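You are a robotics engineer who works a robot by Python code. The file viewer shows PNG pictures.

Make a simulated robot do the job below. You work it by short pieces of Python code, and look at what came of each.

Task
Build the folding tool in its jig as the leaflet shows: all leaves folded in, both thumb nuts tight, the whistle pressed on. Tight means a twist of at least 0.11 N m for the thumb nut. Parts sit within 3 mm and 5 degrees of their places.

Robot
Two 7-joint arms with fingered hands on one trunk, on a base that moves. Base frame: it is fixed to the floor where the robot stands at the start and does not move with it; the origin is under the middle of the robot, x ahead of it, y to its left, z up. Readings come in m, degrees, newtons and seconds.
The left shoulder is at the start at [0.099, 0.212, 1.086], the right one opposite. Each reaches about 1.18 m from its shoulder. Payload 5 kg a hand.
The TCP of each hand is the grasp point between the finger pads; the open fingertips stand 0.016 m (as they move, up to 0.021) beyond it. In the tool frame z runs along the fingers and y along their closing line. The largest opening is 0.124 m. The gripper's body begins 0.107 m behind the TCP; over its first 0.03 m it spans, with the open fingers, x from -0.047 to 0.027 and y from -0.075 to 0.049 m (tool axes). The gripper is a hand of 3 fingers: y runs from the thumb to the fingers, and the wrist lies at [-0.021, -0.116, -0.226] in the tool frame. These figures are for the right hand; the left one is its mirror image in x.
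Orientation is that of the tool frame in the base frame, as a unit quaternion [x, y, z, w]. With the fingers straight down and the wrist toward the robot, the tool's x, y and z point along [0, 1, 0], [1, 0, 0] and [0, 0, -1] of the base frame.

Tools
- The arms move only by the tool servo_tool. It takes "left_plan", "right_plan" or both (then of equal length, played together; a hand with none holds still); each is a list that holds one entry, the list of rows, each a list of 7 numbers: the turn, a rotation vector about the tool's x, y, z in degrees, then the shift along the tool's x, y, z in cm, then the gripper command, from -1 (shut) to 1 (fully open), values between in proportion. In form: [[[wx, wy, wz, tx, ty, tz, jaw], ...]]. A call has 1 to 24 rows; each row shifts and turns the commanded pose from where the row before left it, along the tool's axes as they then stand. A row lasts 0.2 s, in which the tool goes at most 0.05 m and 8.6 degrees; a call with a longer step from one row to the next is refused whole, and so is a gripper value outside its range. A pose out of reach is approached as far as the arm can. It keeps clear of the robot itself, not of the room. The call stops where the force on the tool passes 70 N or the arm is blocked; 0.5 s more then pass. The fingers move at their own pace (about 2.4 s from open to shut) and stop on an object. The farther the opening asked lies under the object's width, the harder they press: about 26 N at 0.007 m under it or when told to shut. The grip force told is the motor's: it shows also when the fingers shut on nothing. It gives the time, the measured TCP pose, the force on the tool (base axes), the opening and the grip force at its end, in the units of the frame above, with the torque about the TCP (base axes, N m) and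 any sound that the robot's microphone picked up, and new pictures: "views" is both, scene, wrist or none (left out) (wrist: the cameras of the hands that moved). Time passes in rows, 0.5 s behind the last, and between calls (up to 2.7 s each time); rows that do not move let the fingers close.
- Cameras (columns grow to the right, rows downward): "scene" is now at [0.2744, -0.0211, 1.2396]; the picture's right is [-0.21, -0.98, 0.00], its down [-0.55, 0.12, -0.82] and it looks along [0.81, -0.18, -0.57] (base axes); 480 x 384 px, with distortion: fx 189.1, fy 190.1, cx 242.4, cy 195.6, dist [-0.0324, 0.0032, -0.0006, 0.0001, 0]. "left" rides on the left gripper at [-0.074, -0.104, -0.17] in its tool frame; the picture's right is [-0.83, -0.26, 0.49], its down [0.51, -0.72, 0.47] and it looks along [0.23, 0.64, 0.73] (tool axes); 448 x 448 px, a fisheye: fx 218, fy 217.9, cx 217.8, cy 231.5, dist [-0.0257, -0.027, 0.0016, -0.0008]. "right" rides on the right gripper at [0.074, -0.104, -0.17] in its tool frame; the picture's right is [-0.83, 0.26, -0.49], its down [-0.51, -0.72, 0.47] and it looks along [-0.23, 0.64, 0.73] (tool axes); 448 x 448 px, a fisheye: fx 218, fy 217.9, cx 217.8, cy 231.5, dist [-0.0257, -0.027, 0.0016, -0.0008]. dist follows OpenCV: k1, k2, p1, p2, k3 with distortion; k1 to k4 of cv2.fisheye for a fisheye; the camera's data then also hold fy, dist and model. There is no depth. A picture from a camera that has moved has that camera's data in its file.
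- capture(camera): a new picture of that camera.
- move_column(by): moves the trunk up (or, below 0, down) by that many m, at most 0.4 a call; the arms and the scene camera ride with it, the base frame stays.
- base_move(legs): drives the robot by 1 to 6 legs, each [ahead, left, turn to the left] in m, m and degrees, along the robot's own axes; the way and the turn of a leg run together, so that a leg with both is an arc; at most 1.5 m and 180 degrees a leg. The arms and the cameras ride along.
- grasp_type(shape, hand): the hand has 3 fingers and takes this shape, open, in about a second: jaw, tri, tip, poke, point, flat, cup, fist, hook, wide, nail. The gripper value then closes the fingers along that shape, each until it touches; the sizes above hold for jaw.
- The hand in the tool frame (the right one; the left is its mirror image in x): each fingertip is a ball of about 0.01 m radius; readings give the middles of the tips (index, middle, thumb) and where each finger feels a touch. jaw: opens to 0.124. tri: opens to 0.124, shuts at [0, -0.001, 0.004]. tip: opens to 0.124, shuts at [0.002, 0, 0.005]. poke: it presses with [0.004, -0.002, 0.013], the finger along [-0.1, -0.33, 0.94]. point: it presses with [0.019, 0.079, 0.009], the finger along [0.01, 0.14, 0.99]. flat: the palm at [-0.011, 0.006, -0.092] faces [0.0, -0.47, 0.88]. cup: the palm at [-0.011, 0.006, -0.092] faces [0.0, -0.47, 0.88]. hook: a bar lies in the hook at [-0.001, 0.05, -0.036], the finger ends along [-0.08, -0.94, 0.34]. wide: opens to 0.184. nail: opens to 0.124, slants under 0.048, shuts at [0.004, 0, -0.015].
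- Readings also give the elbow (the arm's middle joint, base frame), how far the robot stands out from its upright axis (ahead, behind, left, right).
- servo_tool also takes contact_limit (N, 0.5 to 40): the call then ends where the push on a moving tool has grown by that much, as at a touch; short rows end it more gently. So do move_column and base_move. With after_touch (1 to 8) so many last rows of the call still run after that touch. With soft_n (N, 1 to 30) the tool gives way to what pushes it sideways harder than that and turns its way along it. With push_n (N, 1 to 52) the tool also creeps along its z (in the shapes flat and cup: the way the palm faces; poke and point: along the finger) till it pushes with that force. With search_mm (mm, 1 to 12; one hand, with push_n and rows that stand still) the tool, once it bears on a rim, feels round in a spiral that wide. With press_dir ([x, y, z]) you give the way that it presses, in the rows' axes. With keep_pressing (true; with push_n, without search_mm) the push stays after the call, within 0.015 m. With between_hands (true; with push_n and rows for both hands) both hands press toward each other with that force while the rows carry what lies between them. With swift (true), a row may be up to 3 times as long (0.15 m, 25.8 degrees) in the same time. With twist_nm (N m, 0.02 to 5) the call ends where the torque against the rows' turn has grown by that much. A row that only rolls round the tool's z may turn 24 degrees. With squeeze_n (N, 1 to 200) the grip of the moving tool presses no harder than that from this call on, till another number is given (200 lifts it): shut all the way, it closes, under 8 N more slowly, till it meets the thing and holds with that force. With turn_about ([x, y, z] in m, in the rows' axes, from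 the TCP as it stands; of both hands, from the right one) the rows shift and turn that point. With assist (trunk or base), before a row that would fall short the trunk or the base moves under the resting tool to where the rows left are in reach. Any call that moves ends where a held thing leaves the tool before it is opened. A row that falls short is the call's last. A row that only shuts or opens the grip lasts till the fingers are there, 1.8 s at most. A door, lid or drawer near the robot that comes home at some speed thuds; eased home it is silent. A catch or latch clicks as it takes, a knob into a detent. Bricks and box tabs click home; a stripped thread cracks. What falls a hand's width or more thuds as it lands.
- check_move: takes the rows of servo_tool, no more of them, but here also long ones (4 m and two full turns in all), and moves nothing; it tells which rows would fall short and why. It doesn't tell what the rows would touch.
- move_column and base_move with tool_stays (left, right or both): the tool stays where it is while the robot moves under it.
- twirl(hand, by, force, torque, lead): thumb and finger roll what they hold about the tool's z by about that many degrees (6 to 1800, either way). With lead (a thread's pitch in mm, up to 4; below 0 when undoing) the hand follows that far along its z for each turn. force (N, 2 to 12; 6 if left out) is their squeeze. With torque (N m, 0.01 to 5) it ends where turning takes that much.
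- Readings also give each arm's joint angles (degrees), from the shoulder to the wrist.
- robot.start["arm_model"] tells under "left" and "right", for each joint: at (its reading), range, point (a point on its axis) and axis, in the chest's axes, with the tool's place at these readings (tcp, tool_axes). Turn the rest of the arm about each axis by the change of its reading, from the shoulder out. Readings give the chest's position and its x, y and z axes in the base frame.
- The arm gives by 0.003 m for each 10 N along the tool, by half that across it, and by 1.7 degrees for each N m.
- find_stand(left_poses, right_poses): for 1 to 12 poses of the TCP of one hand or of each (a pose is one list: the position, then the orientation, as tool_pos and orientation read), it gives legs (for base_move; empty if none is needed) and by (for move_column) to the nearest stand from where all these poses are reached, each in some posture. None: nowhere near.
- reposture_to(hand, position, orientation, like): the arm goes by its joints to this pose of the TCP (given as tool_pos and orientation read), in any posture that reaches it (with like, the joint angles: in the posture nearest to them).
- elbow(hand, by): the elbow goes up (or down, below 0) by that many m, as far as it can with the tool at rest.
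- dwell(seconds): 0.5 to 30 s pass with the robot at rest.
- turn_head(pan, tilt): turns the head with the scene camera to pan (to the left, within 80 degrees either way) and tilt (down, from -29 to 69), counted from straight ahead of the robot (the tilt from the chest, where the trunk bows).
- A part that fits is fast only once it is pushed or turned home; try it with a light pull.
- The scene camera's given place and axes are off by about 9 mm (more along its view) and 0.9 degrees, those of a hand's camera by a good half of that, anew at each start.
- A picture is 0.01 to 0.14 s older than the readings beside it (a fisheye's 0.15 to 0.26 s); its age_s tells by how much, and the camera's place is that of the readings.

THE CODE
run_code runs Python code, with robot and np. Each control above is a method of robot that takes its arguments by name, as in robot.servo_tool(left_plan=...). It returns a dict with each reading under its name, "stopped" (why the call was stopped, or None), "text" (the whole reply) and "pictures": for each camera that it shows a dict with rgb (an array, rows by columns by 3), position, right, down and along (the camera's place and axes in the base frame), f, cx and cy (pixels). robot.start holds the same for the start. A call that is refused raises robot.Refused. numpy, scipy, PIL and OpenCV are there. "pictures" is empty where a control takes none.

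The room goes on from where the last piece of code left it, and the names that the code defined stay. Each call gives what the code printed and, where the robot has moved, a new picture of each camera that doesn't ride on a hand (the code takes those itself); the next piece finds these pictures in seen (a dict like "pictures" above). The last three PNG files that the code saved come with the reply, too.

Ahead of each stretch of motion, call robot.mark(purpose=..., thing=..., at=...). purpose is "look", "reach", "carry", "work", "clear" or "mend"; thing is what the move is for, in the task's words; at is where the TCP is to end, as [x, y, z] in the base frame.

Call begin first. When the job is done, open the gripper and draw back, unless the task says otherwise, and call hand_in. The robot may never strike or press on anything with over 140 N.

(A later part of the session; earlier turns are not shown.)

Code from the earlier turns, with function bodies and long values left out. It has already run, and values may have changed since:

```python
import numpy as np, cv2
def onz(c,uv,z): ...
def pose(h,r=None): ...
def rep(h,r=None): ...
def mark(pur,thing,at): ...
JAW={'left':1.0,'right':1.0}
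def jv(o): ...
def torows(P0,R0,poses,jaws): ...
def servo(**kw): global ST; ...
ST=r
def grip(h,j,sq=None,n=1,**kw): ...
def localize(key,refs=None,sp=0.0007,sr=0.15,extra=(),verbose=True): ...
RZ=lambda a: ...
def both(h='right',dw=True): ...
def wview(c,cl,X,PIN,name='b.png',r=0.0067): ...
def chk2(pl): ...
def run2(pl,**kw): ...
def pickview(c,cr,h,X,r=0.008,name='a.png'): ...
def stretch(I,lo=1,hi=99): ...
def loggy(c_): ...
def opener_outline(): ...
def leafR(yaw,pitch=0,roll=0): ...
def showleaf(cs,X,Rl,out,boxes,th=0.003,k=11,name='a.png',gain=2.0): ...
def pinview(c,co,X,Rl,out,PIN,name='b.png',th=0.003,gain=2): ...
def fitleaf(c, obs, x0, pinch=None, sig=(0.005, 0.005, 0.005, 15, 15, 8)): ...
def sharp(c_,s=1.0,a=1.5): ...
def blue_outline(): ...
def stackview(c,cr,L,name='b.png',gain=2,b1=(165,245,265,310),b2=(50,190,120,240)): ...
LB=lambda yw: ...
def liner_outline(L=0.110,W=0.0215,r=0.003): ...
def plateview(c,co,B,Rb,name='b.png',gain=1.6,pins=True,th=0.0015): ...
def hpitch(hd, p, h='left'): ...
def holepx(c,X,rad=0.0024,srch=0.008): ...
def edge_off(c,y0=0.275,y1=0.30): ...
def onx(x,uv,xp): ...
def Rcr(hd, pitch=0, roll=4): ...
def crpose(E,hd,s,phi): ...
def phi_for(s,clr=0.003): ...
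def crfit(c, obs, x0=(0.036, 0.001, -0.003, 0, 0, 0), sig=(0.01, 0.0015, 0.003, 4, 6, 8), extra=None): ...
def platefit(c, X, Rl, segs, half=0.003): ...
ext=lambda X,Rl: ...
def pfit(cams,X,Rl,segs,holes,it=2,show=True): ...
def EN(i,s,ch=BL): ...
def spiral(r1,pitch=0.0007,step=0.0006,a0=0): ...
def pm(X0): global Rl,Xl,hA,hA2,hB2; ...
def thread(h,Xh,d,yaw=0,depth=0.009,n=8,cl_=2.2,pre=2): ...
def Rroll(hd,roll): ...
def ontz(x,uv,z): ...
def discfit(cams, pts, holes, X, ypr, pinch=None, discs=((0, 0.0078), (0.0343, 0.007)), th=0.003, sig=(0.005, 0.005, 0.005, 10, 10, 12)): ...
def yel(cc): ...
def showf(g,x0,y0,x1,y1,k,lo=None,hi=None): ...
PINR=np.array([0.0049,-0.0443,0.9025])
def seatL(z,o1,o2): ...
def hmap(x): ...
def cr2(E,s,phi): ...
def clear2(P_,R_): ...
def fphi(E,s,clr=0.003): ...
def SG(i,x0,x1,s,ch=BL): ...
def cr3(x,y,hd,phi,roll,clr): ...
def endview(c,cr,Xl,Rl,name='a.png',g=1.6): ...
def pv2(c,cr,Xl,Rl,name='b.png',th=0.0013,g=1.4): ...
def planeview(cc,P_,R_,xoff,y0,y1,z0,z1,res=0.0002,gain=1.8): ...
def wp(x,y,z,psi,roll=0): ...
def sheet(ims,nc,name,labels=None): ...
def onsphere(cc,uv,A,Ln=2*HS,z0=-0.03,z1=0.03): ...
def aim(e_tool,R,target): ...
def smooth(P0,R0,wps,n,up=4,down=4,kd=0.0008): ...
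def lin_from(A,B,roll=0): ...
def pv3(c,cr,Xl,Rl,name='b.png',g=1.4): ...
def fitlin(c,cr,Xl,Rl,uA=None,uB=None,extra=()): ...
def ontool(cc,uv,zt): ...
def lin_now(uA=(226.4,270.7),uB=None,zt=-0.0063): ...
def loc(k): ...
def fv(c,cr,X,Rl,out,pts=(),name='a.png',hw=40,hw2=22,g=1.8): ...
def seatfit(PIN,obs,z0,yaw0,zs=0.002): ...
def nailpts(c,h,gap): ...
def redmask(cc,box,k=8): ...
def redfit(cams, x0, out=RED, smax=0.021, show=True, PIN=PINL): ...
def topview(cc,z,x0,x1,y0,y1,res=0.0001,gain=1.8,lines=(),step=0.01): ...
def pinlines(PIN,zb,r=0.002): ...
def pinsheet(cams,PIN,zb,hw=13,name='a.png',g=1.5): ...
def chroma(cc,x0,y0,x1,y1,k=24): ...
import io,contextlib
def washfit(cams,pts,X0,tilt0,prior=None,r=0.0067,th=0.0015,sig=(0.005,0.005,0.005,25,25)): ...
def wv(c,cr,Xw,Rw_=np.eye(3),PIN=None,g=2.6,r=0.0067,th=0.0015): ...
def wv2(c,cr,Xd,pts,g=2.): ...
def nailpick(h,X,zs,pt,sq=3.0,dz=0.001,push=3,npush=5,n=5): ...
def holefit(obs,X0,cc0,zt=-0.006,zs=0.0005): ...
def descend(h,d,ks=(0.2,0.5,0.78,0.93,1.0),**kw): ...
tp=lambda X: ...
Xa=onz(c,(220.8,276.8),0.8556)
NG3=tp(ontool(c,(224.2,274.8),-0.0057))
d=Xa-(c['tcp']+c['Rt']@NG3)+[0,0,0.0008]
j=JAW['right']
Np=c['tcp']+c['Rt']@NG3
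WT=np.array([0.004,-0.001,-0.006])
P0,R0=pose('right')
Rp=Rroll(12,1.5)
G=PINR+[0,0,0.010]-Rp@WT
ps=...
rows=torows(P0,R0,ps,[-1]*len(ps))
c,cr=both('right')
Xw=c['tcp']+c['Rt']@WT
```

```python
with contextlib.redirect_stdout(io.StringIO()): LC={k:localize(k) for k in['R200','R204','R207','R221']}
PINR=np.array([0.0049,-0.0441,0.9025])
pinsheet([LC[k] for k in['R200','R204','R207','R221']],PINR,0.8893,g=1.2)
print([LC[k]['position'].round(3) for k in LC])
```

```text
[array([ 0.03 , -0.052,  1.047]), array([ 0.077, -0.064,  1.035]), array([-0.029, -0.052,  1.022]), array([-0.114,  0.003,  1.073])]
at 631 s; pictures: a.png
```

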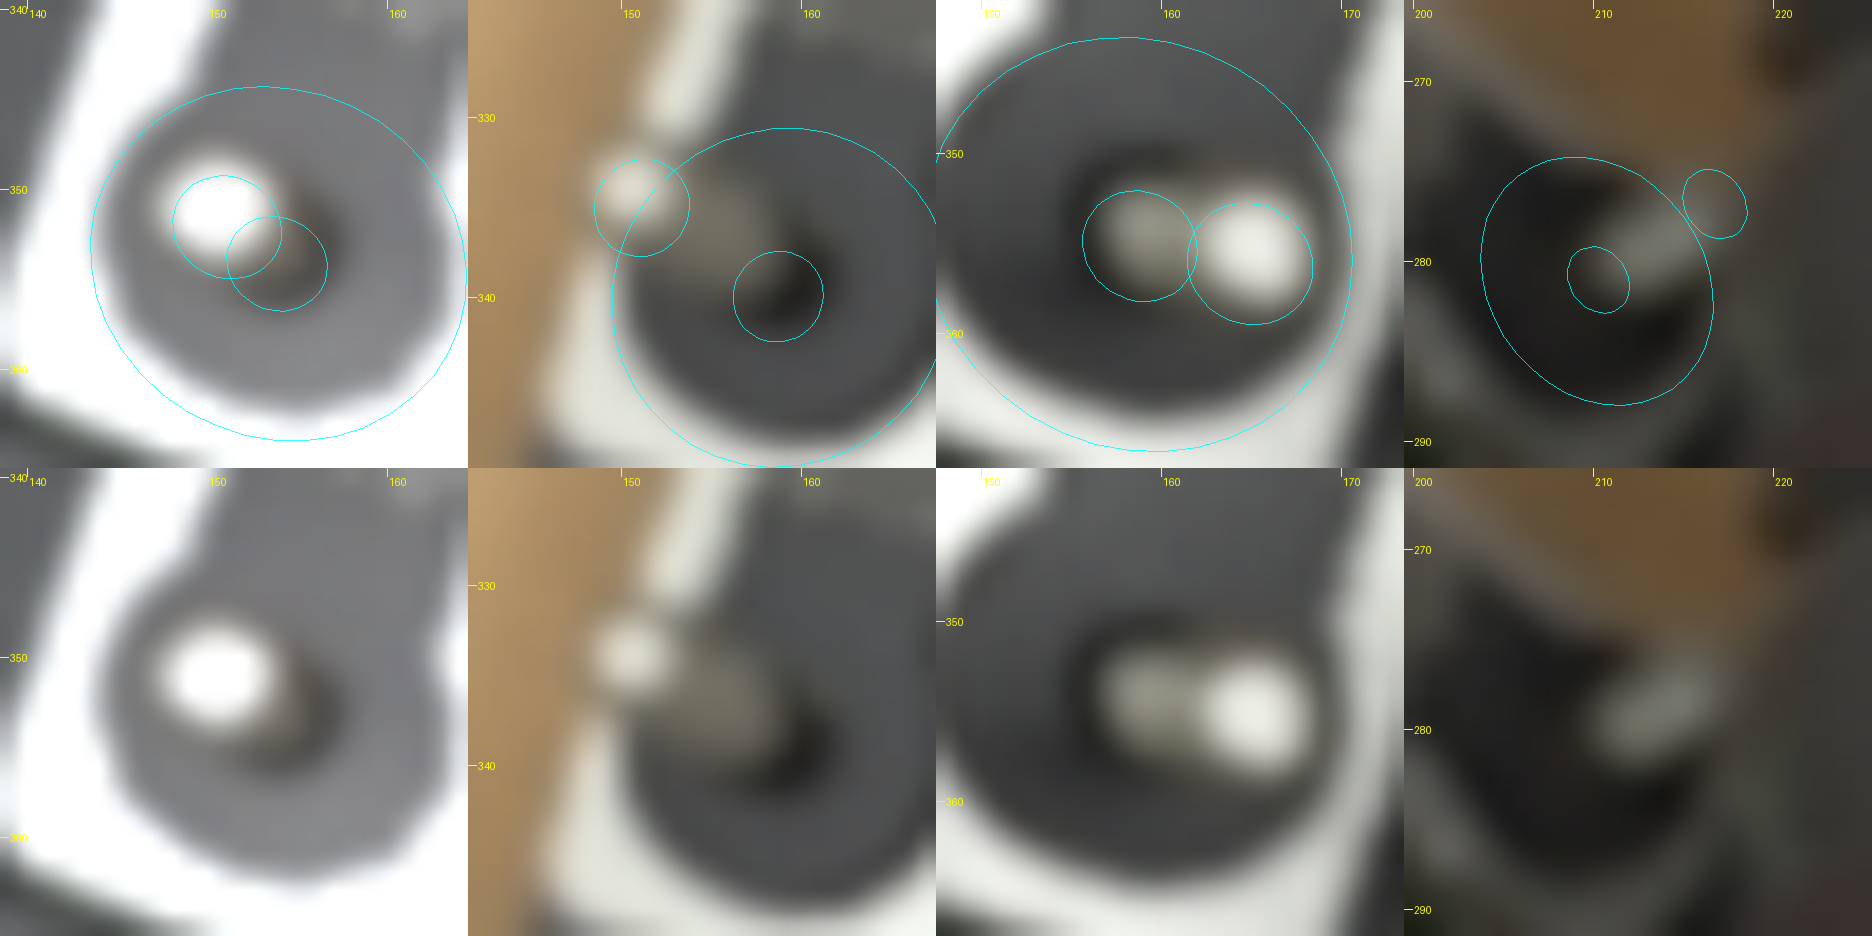

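```python
PINR=np.array([0.0048,-0.0438,0.9025])
Xw=holefit([(c,(224.4,274.25),0.3),(cr,(379.45,199.2),0.2)],Xw,c);WT1=(Xw-c['tcp'])@c['Rt'];print((Xw-PINR)*1000)
d=PINR+[0,0,0.0021]-Xw;mark('carry','washer',pose('right')[0]+d)
descend('right',d)
c,cr=both('right');Xw=c['tcp']+c['Rt']@WT1;print((Xw-PINR)*1000);wv(c,cr,Xw,PIN=PINR,g=2.)
```

```text
hole [ 0.0046 -0.045   0.9112] tool [ 0.0041 -0.0008 -0.006 ] res [ 0.1 -0.  -0.   0.1 -0. ]
[-0.2413 -1.1513  8.7487]
right t 631.8 P [ 0.0079 -0.0468  0.8997] hd 12.3 z [ 0.025  0.005 -1.   ] F [ 0.3 -0.6 -0.8] M [-0.034 -0.024  0.01 ] open 0.0069 g 3.3 q [85.3, 42.0, -68.1, 124.4, 35.7, -83.8, 61.5] stop None
touch [[0.0042, 0.0062, -0.0055], None, [0.0027, -0.0083, -0.0065]] tips [[0.0056, 0.0123, -0.0136], [0.0028, -0.0153, -0.0159]] open 0.0069 meanF [-0.   0.1  0.2]
R227 leaf pts 65 rms 0.12 {'jsL': [-0.0, -0.2], 'nutL': [0.0, -0.0]} d [ 0.37  0.17 -0.16] [ 0.06  0.19 -0.01] tcp [ 0.0075 -0.0476  0.8989]
L227 leaf pts 92 rms 0.09 {'jsL': [-0.2, -0.1], 'nutL': [0.1, -0.1]} d [ 1.06 -0.15 -0.16] [0.03 0.04 0.07] tcp [-0.0007  0.2332  0.914 ]
[0.9482 0.0923 2.3576]
at 632 s; pictures: scene, a.png
```

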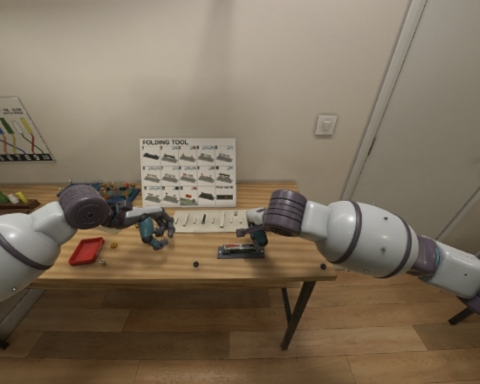

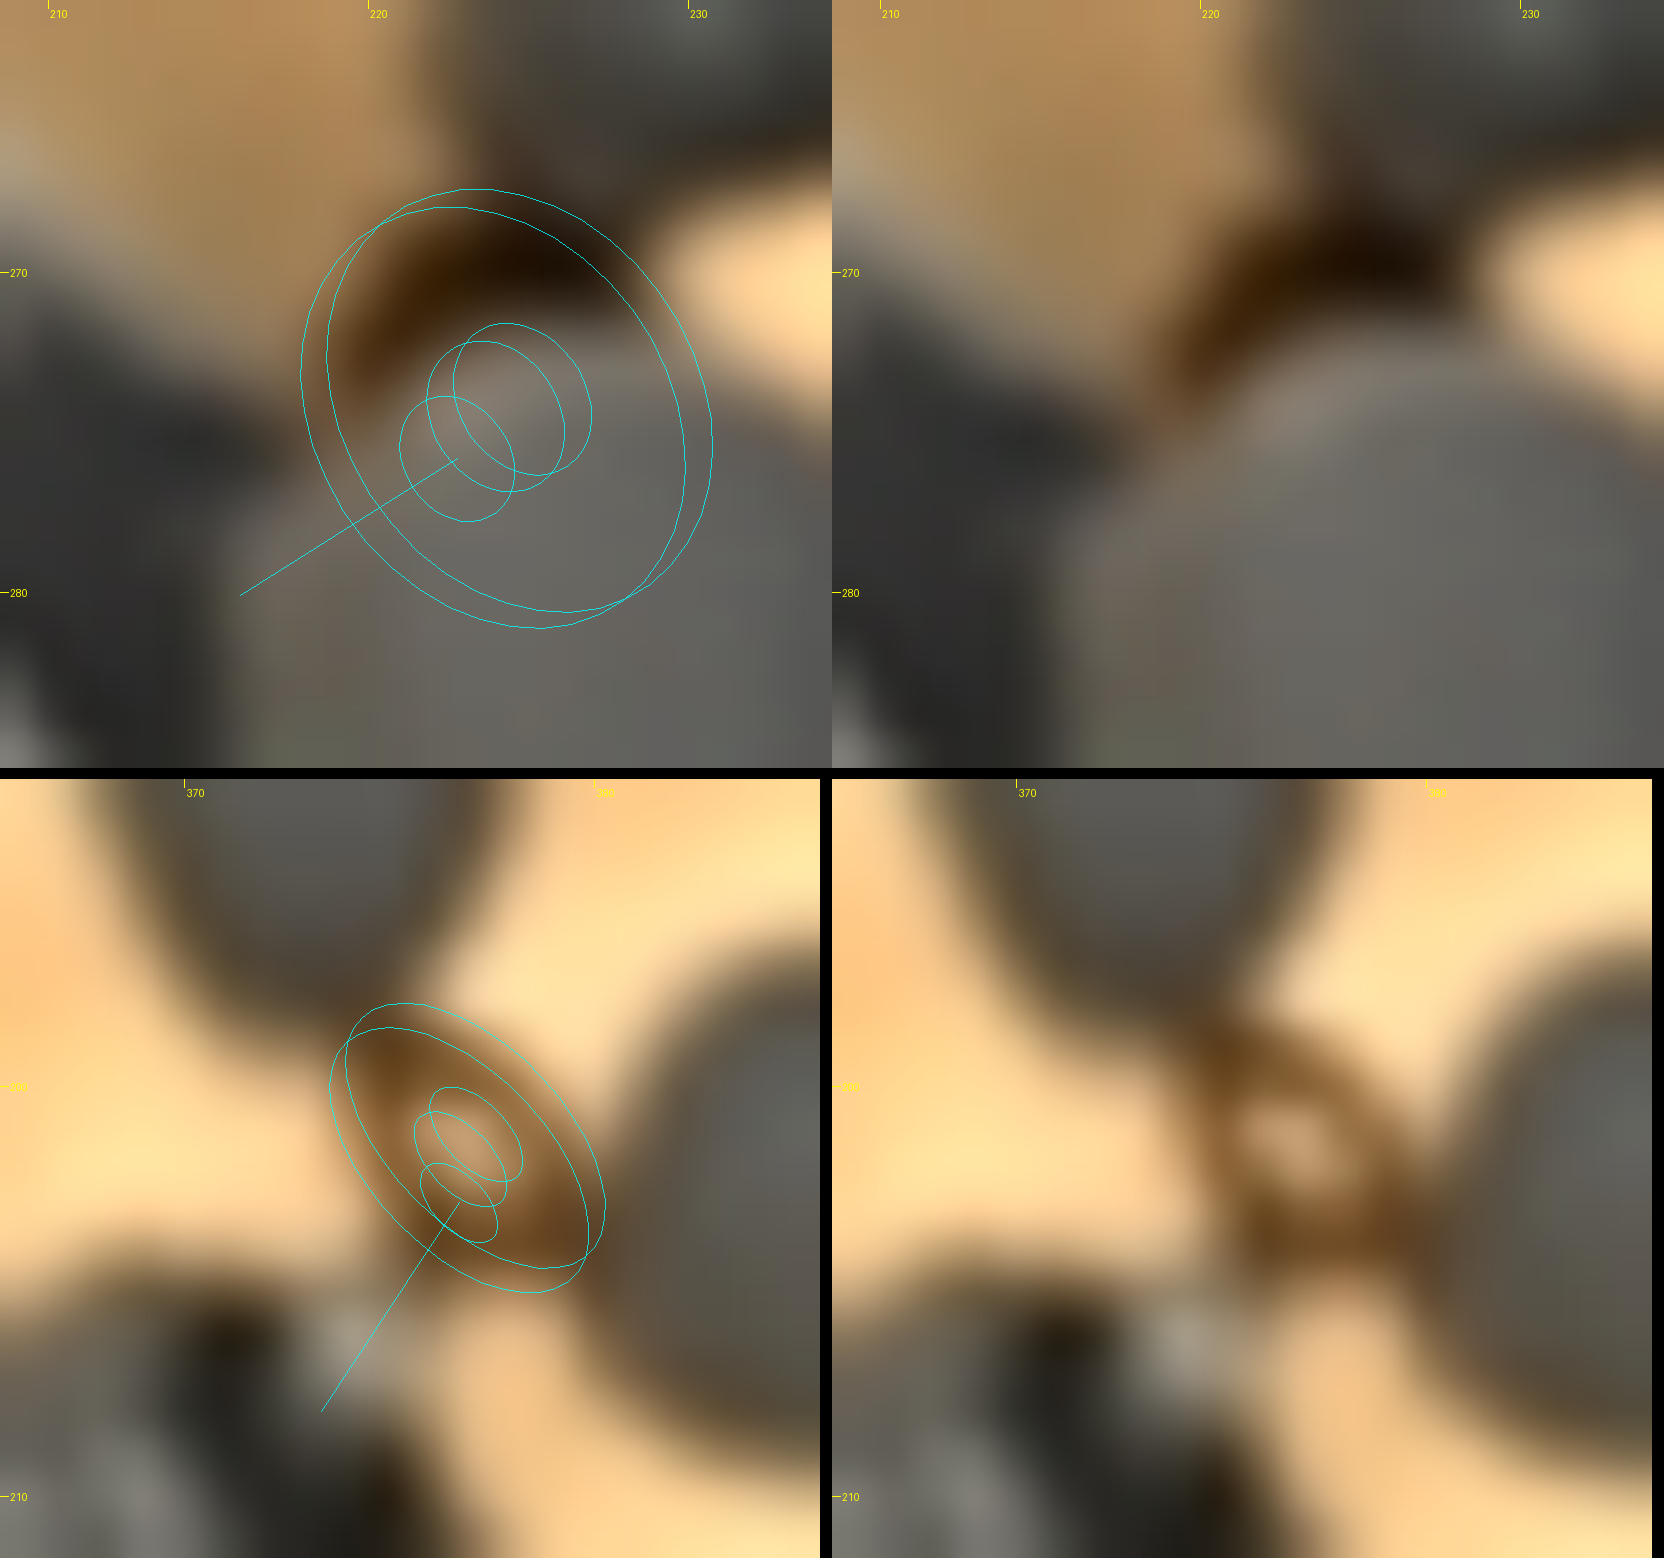

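```python
descend('right',[-0.0007,0,-0.0005],ks=(1.0,))
c,cr=both('right');Xw=c['tcp']+c['Rt']@WT1;print((Xw-PINR)*1000);wv(c,cr,Xw,PIN=PINR,g=2.)
```

```text
right t 632.7 P [ 0.0059 -0.0474  0.8976] hd 12.3 z [ 0.025  0.005 -1.   ] F [ 0.4 -0.7 -0.1] M [-0.005  0.041 -0.02 ] open 0.0069 g 3.0 q [85.1, 42.0, -68.2, 124.5, 35.6, -83.8, 61.5] stop None
touch [[0.0058, 0.0057, -0.0066], None, [0.0037, -0.0076, -0.006]] tips [[0.0056, 0.0123, -0.0136], [0.0028, -0.0153, -0.0159]] open 0.0069 meanF [ 0.1  0.2 -0.3]
R228 leaf pts 65 rms 0.12 {'jsL': [0.1, -0.2], 'nutL': [-0.0, -0.1]} d [ 0.74 -0.21  0.16] [ 0.04  0.16 -0.05] tcp [ 0.0066 -0.0475  0.8977]
L228 leaf pts 92 rms 0.09 {'jsL': [-0.2, -0.1], 'nutL': [0.0, -0.1]} d [ 1.08 -0.14 -0.16] [0.03 0.03 0.07] tcp [-0.0007  0.2333  0.9139]
[0.0051 0.1325 1.2066]
at 633 s; pictures: scene, a.png
```

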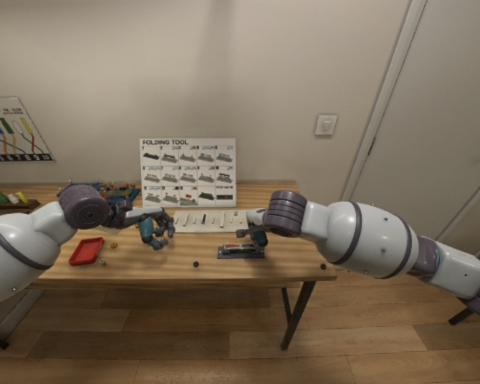

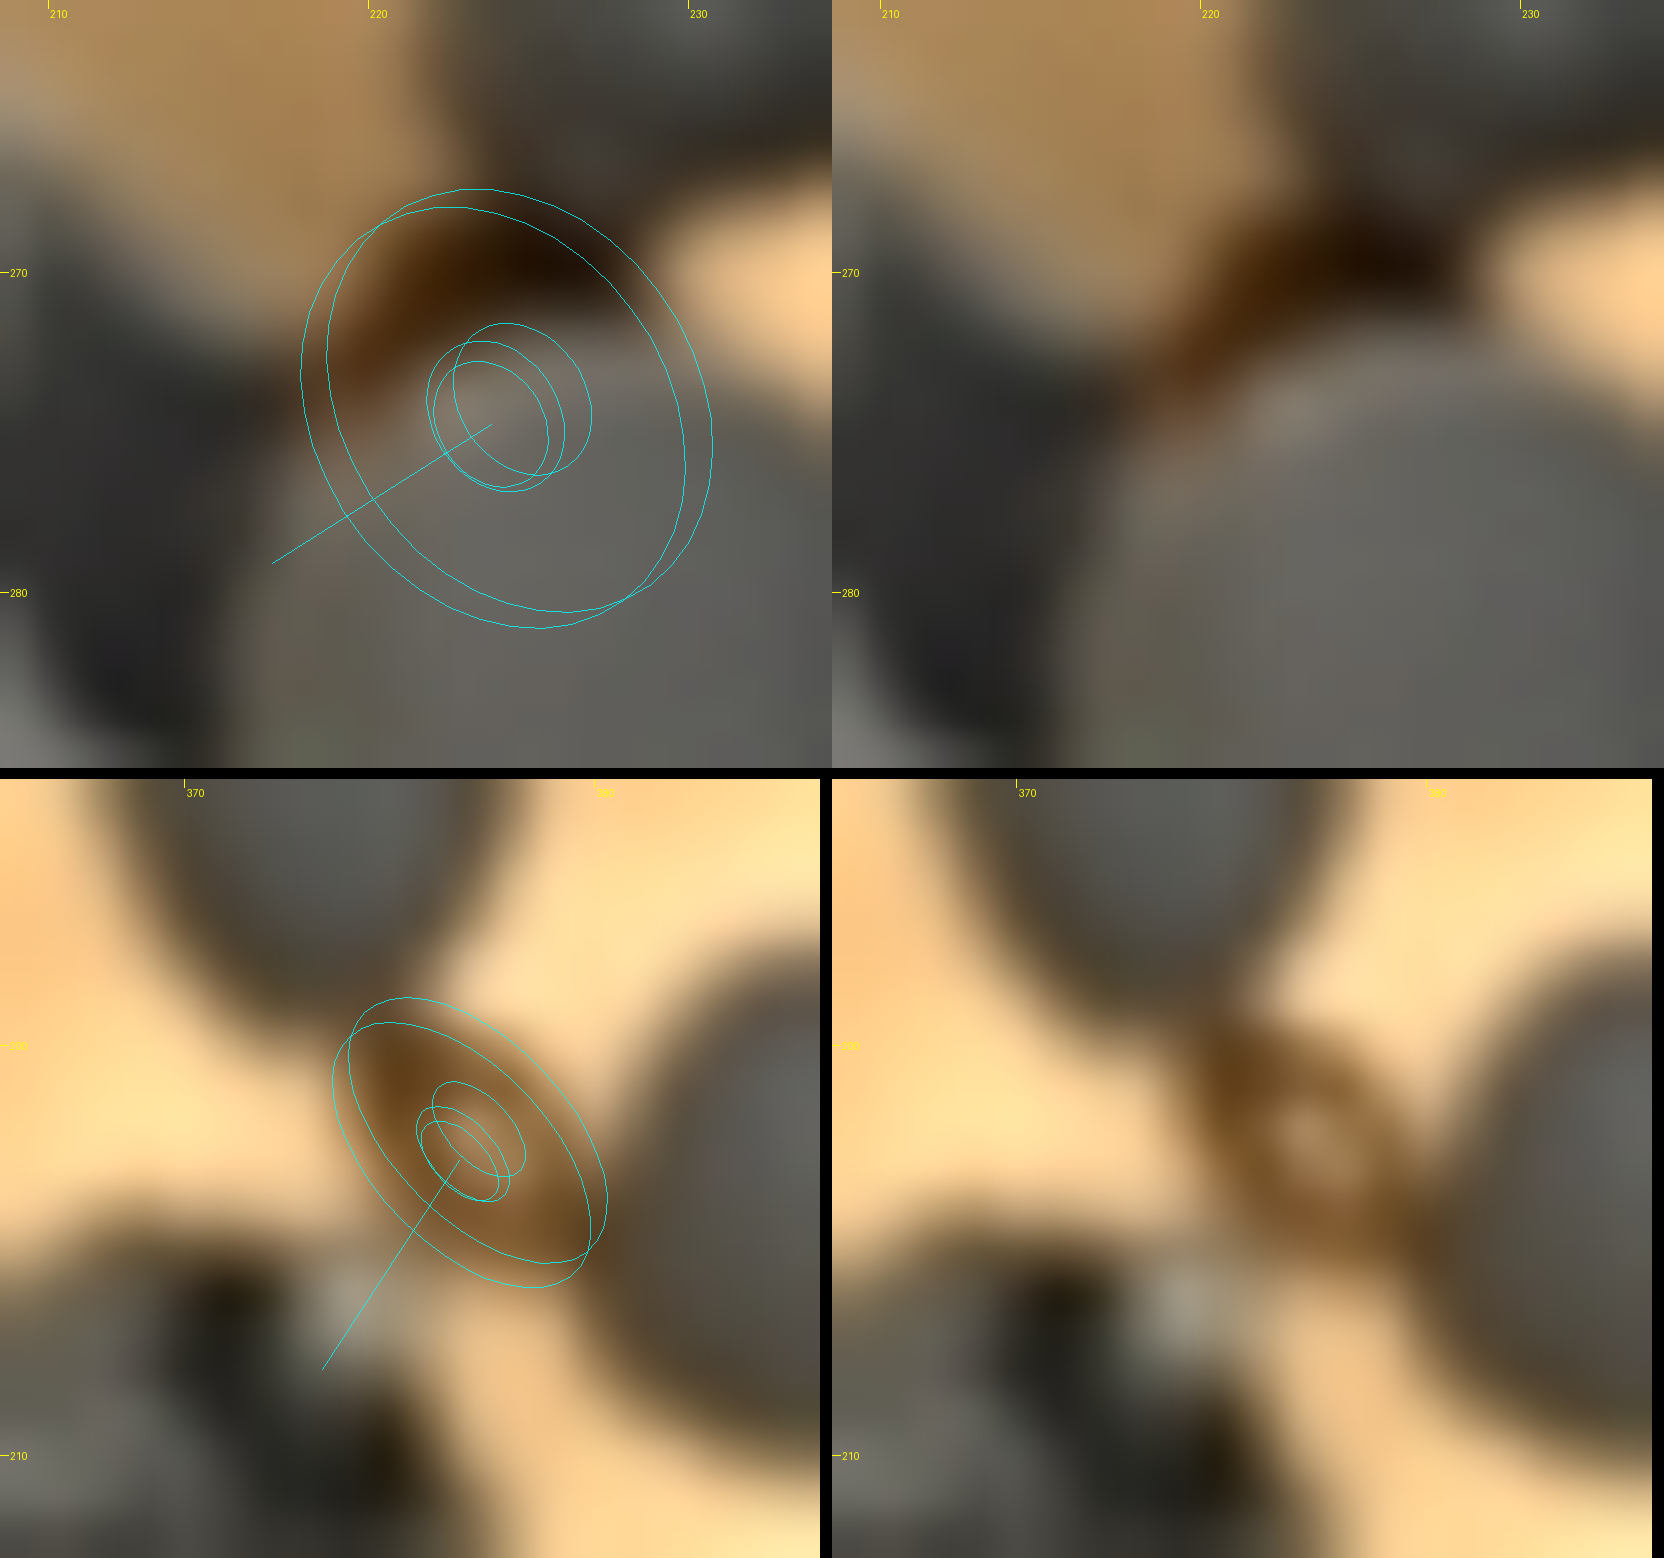

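```python
mark('clear','washer',pose('right')[0]);grip('right',-1,1.0,n=2)
c,cr=both('right',dw=False);Xw=c['tcp']+c['Rt']@WT1;print((Xw-PINR)*1000);wv(c,cr,Xw,PIN=PINR,g=2.)
```

```text
right t 634.1 P [ 0.0059 -0.0474  0.8976] hd 12.3 z [ 0.025  0.005 -1.   ] F [-0.3 -0.6  0.8] M [-0.028  0.043  0.02 ] open 0.0059 g 0.9 q [85.2, 42.0, -68.2, 124.5, 35.6, -83.8, 61.5] stop None
   tips [[0.0056, 0.0123, -0.0136], [-0.0131, -0.0037, -0.0615], [0.0023, -0.0152, -0.0161]] ['right_touch: [[0.0035, 0.0045, -0.005], -, [0.0018, -0.008, -0.0063]]']
touch [[0.0035, 0.0045, -0.005], None, [0.0018, -0.008, -0.0063]] tips [[0.0056, 0.0123, -0.0136], [0.0023, -0.0152, -0.0161]] open 0.0059 meanF [ 0.  -0.2 -0. ]
R229 leaf pts 65 rms 0.12 {'jsL': [0.1, -0.2], 'nutL': [-0.0, -0.1]} d [ 0.76 -0.21  0.17] [ 0.04  0.16 -0.05] tcp [ 0.0066 -0.0475  0.8977]
L229 leaf pts 92 rms 0.09 {'jsL': [-0.2, -0.1], 'nutL': [0.0, -0.1]} d [ 1.02 -0.14 -0.19] [0.03 0.04 0.06] tcp [-0.0007  0.2333  0.9139]
[0.0258 0.1278 1.2159]
at 634 s; pictures: scene, a.png
```

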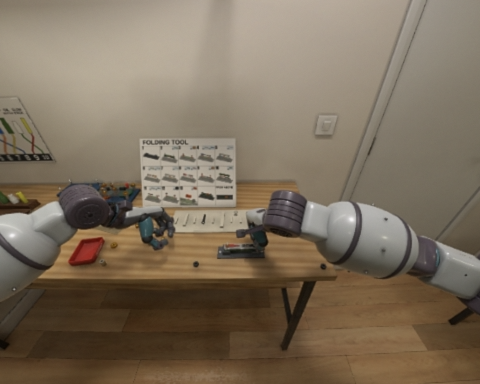

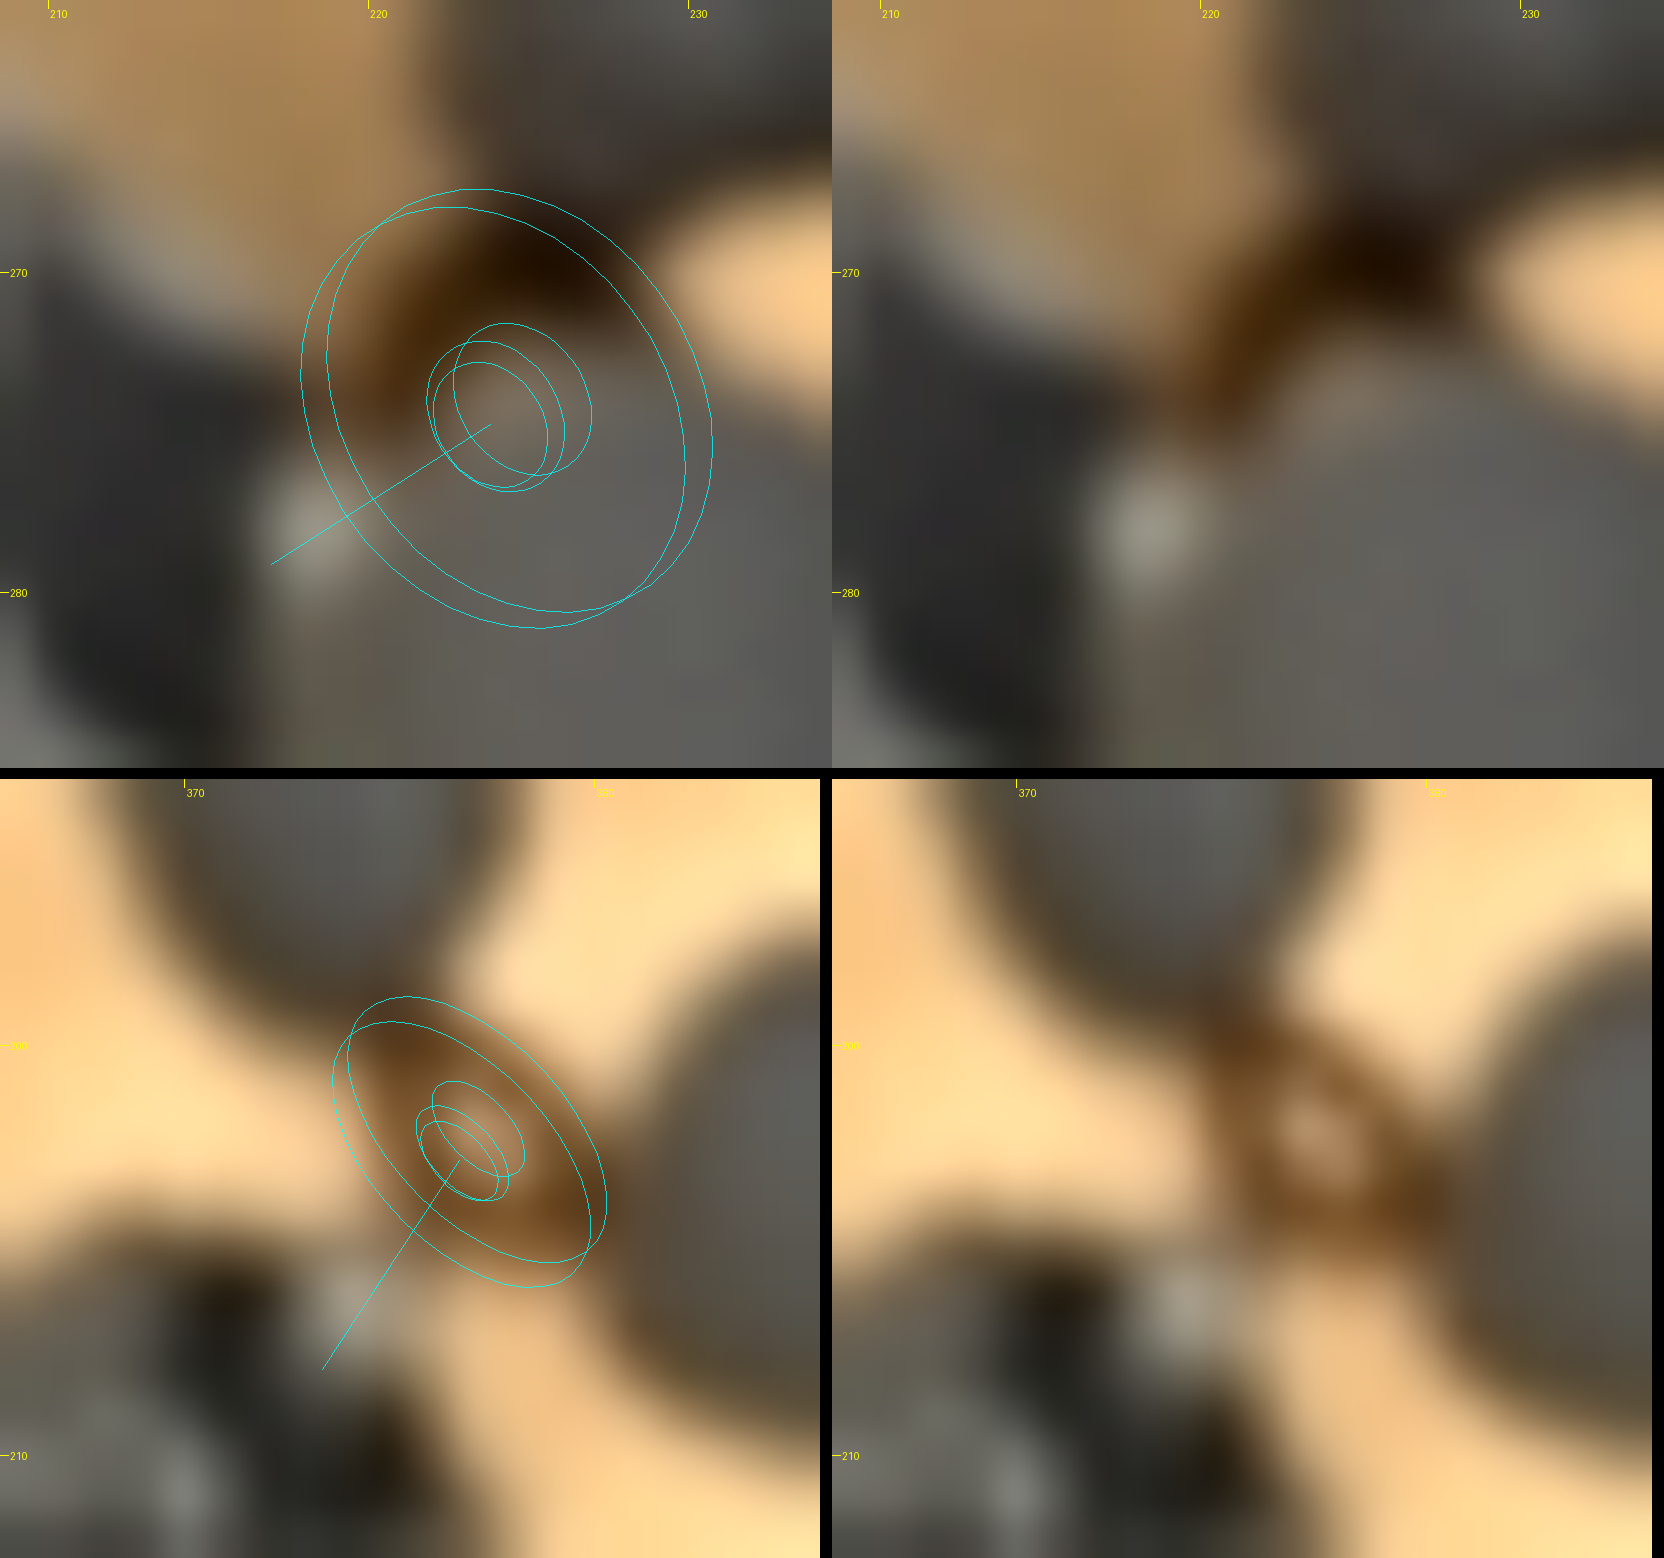

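```python
Xw=Xw+[0,-0.00075,0];WT1=(Xw-c['tcp'])@c['Rt'];mark('carry','washer',pose('right')[0]+[0,0.0008,0])
descend('right',[0.0,0.0008,0.0002],ks=(1.0,))
c,cr=both('right');Xw=c['tcp']+c['Rt']@WT1;print((Xw-PINR)*1000);wv(c,cr,Xw,PIN=PINR,g=2.)
```

```text
right t 634.6 P [ 0.0051 -0.0467  0.8984] hd 12.3 z [ 0.025  0.005 -1.   ] F [ 0.4 -1.1  0.7] M [ 0.048 -0.013 -0.03 ] open 0.0058 g 0.7 q [85.1, 41.9, -68.2, 124.6, 35.5, -84.0, 61.7] stop None
touch [[0.003, 0.0053, -0.0047], None, [0.0018, -0.008, -0.0061]] tips [[0.0056, 0.0123, -0.0136], [0.0023, -0.0152, -0.0161]] open 0.0058 meanF [-0.  -0.2  0.4]
R230 leaf pts 65 rms 0.12 {'jsL': [0.0, -0.3], 'nutL': [-0.0, -0.1]} d [0.59 0.52 0.34] [ 0.03  0.17 -0.01] tcp [ 0.0056 -0.0465  0.8978]
L230 leaf pts 92 rms 0.09 {'jsL': [-0.2, -0.1], 'nutL': [0.1, -0.1]} d [ 1.08 -0.17 -0.15] [0.03 0.04 0.07] tcp [-0.0007  0.2332  0.914 ]
[-1.0441  0.3659  1.2537]
at 635 s; pictures: scene, a.png
```

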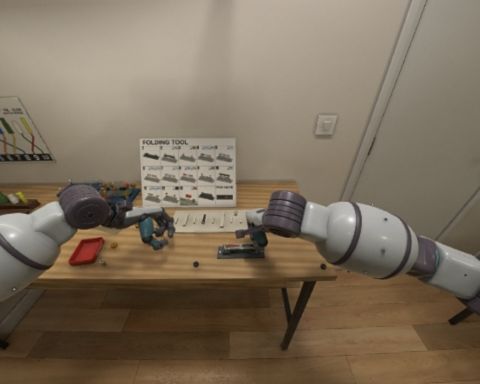

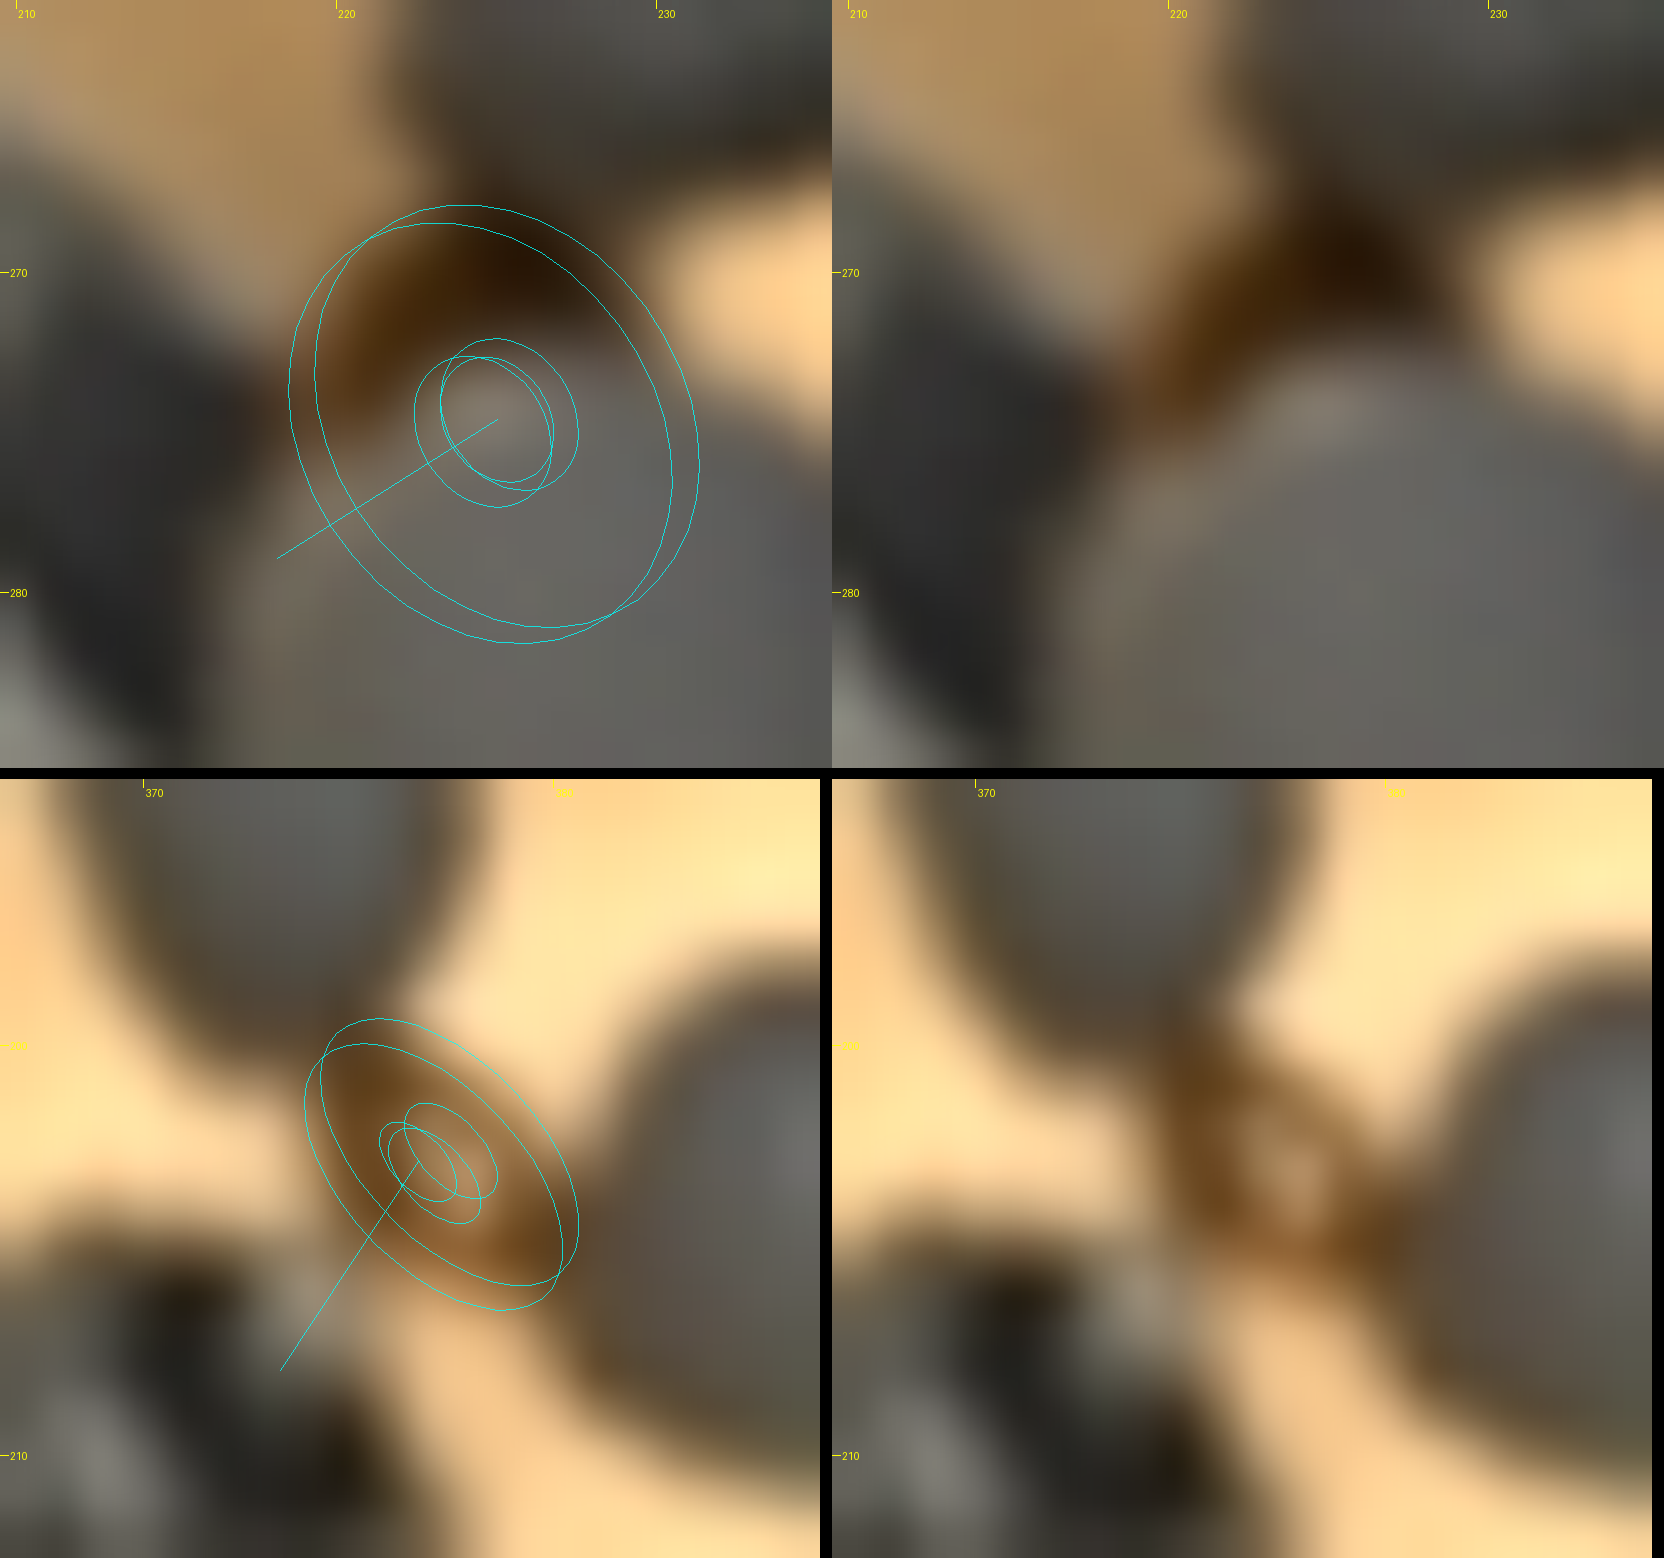

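```python
descend('right',[0.0007,0.0,0.0],ks=(1.0,))
c,cr=both('right');Xw=c['tcp']+c['Rt']@WT1;print((Xw-PINR)*1000);wv(c,cr,Xw,PIN=PINR,g=2.)
```

```text
right t 635.7 P [ 0.0058 -0.0464  0.8985] hd 12.3 z [ 0.025  0.005 -1.   ] F [ 1.1 -0.2  0.5] M [-0.022  0.002  0.03 ] open 0.0056 g 1.0 q [85.2, 41.9, -68.2, 124.4, 35.5, -83.9, 61.5] stop None
touch [[0.0037, 0.0057, -0.0051], None, [0.0033, -0.0073, -0.0062]] tips [[0.0056, 0.0123, -0.0136], [0.0026, -0.0152, -0.0158]] open 0.0056 meanF [-0.1 -0.3 -0.4]
R231 leaf pts 65 rms 0.12 {'jsL': [-0.0, -0.2], 'nutL': [0.1, -0.0]} d [ 0.89  0.61 -0.16] [-0.03  0.16 -0.01] tcp [ 0.007  -0.0466  0.898 ]
L231 leaf pts 92 rms 0.09 {'jsL': [-0.2, -0.1], 'nutL': [0.1, -0.1]} d [ 1.04 -0.18 -0.19] [0.03 0.04 0.07] tcp [-0.0007  0.2332  0.9139]
[0.3953 0.3124 1.4386]
at 636 s; pictures: scene, a.png
```

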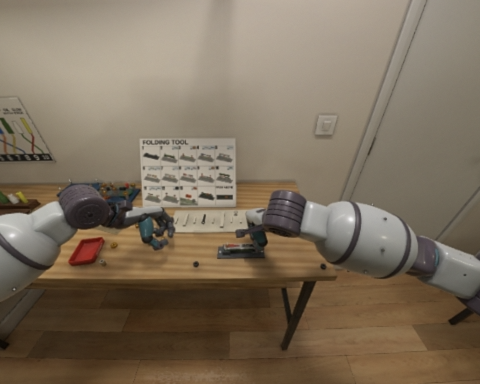

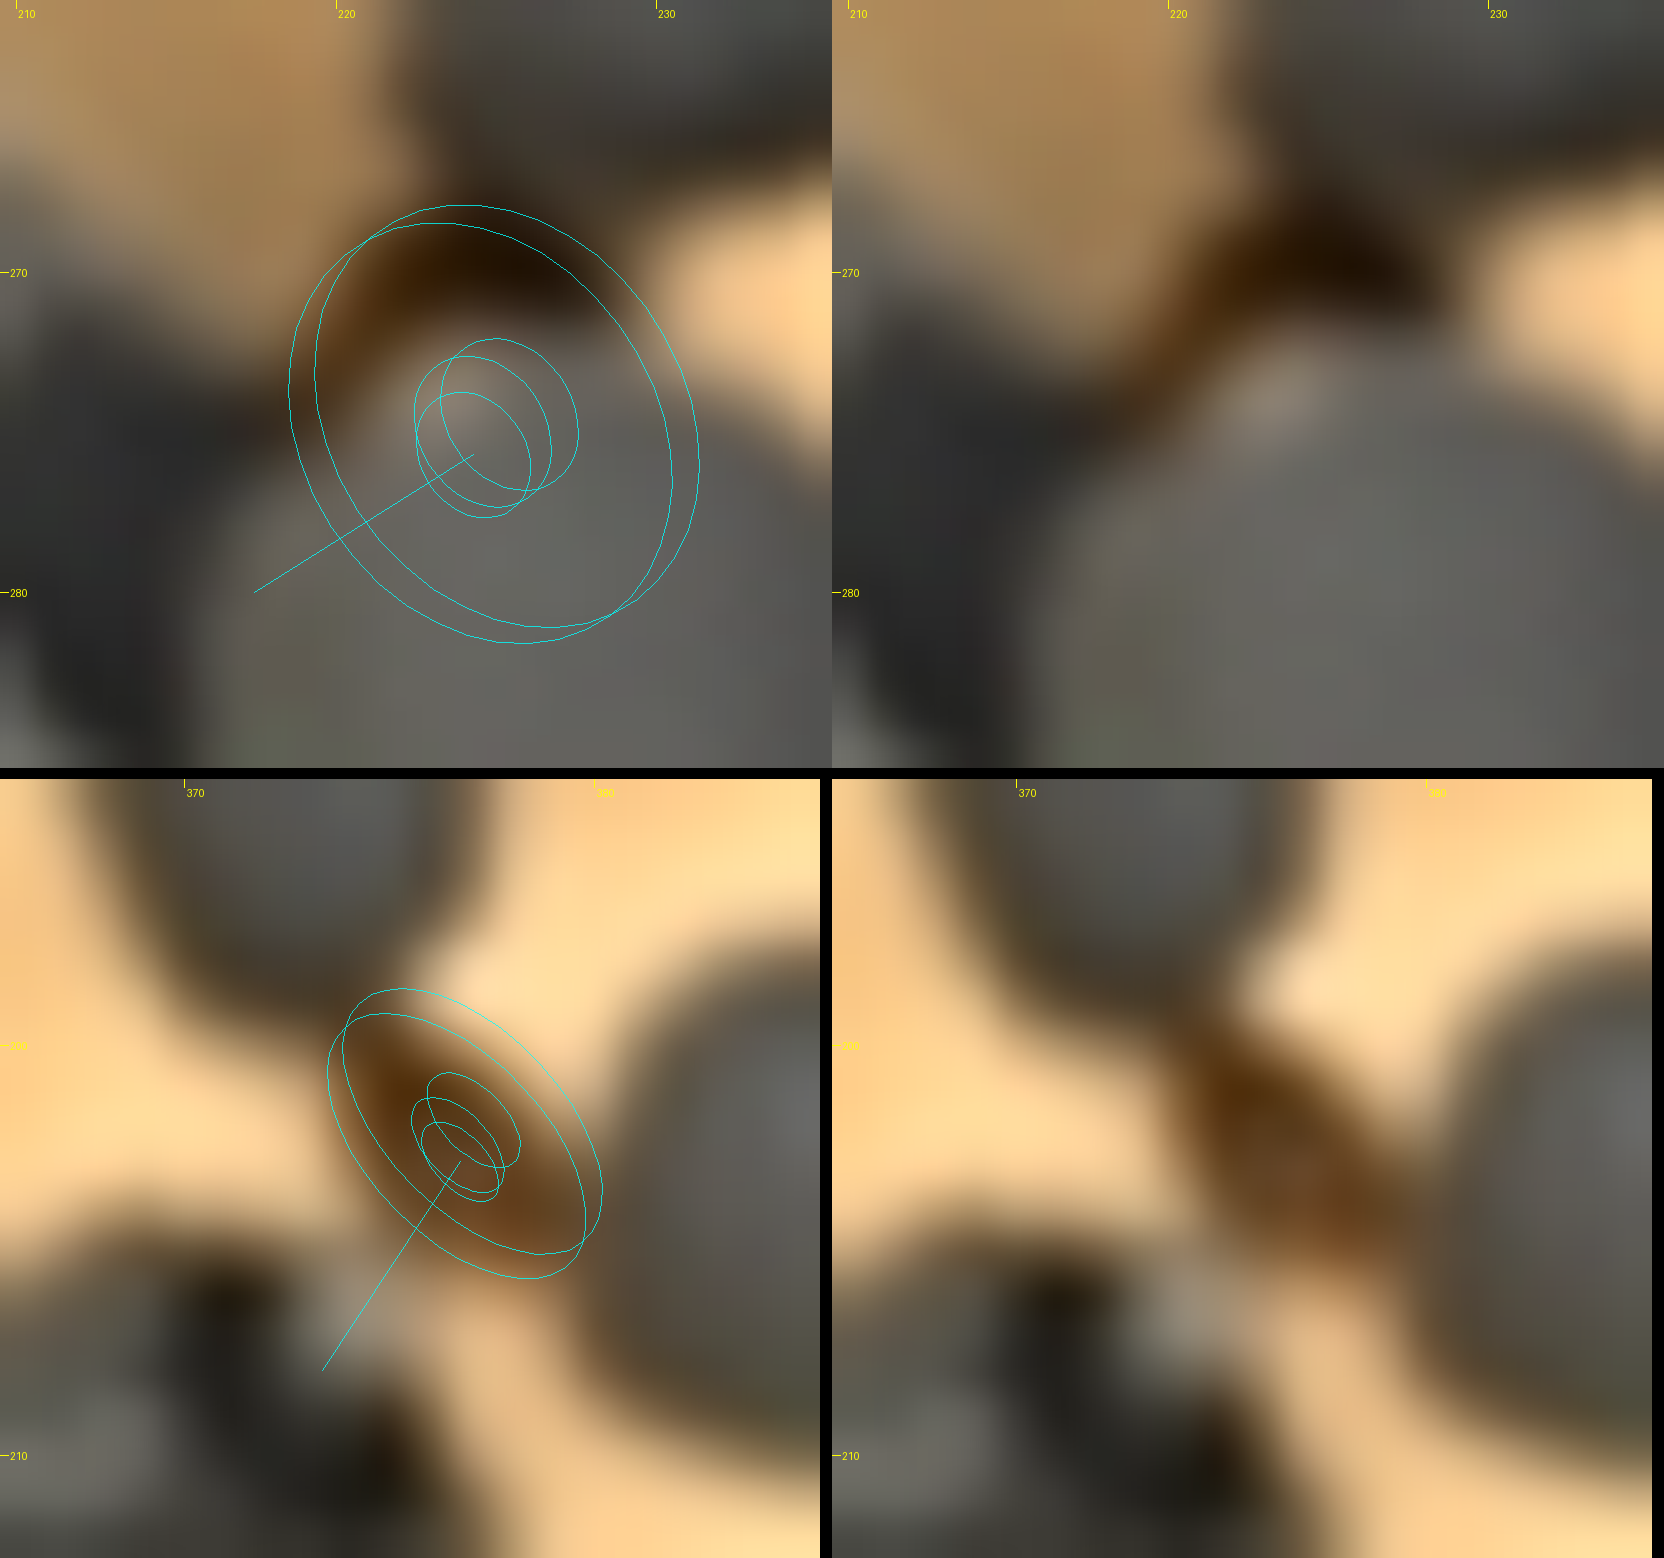

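```python
mark('clear','washer',pose('right')[0]);grip('right',jv(0.016))
c,cr=both('right',dw=False);Xw=np.r_[PINR[:2],0.8900];wview(c,cr,Xw,PINR)
```

```text
right t 637.4 P [ 0.0058 -0.0464  0.8985] hd 12.3 z [ 0.025  0.005 -1.   ] F [-0.6 -0.4  1. ] M [-0.007  0.019  0.01 ] open 0.0131 g 0.1 q [85.2, 41.9, -68.2, 124.4, 35.5, -83.9, 61.5] stop None
   tips [[0.0041, 0.0177, -0.0135], [-0.013, -0.004, -0.0572], [0.0033, -0.0191, -0.0165]] []
touch None tips [[0.0041, 0.0177, -0.0135], [0.0033, -0.0191, -0.0165]] open 0.0131 meanF [-0.1  0.   0.2]
R232 leaf pts 64 rms 0.11 {'jsL': [-0.0, -0.3], 'nutL': [0.1, -0.0]} d [ 0.92  0.63 -0.11] [-0.02  0.16 -0.01] tcp [ 0.007  -0.0466  0.8979]
L232 leaf pts 92 rms 0.09 {'jsL': [-0.2, -0.1], 'nutL': [0.1, -0.1]} d [ 1.09 -0.16 -0.18] [0.03 0.03 0.07] tcp [-0.0007  0.2332  0.9139]
at 637 s; pictures: scene, b.png
```

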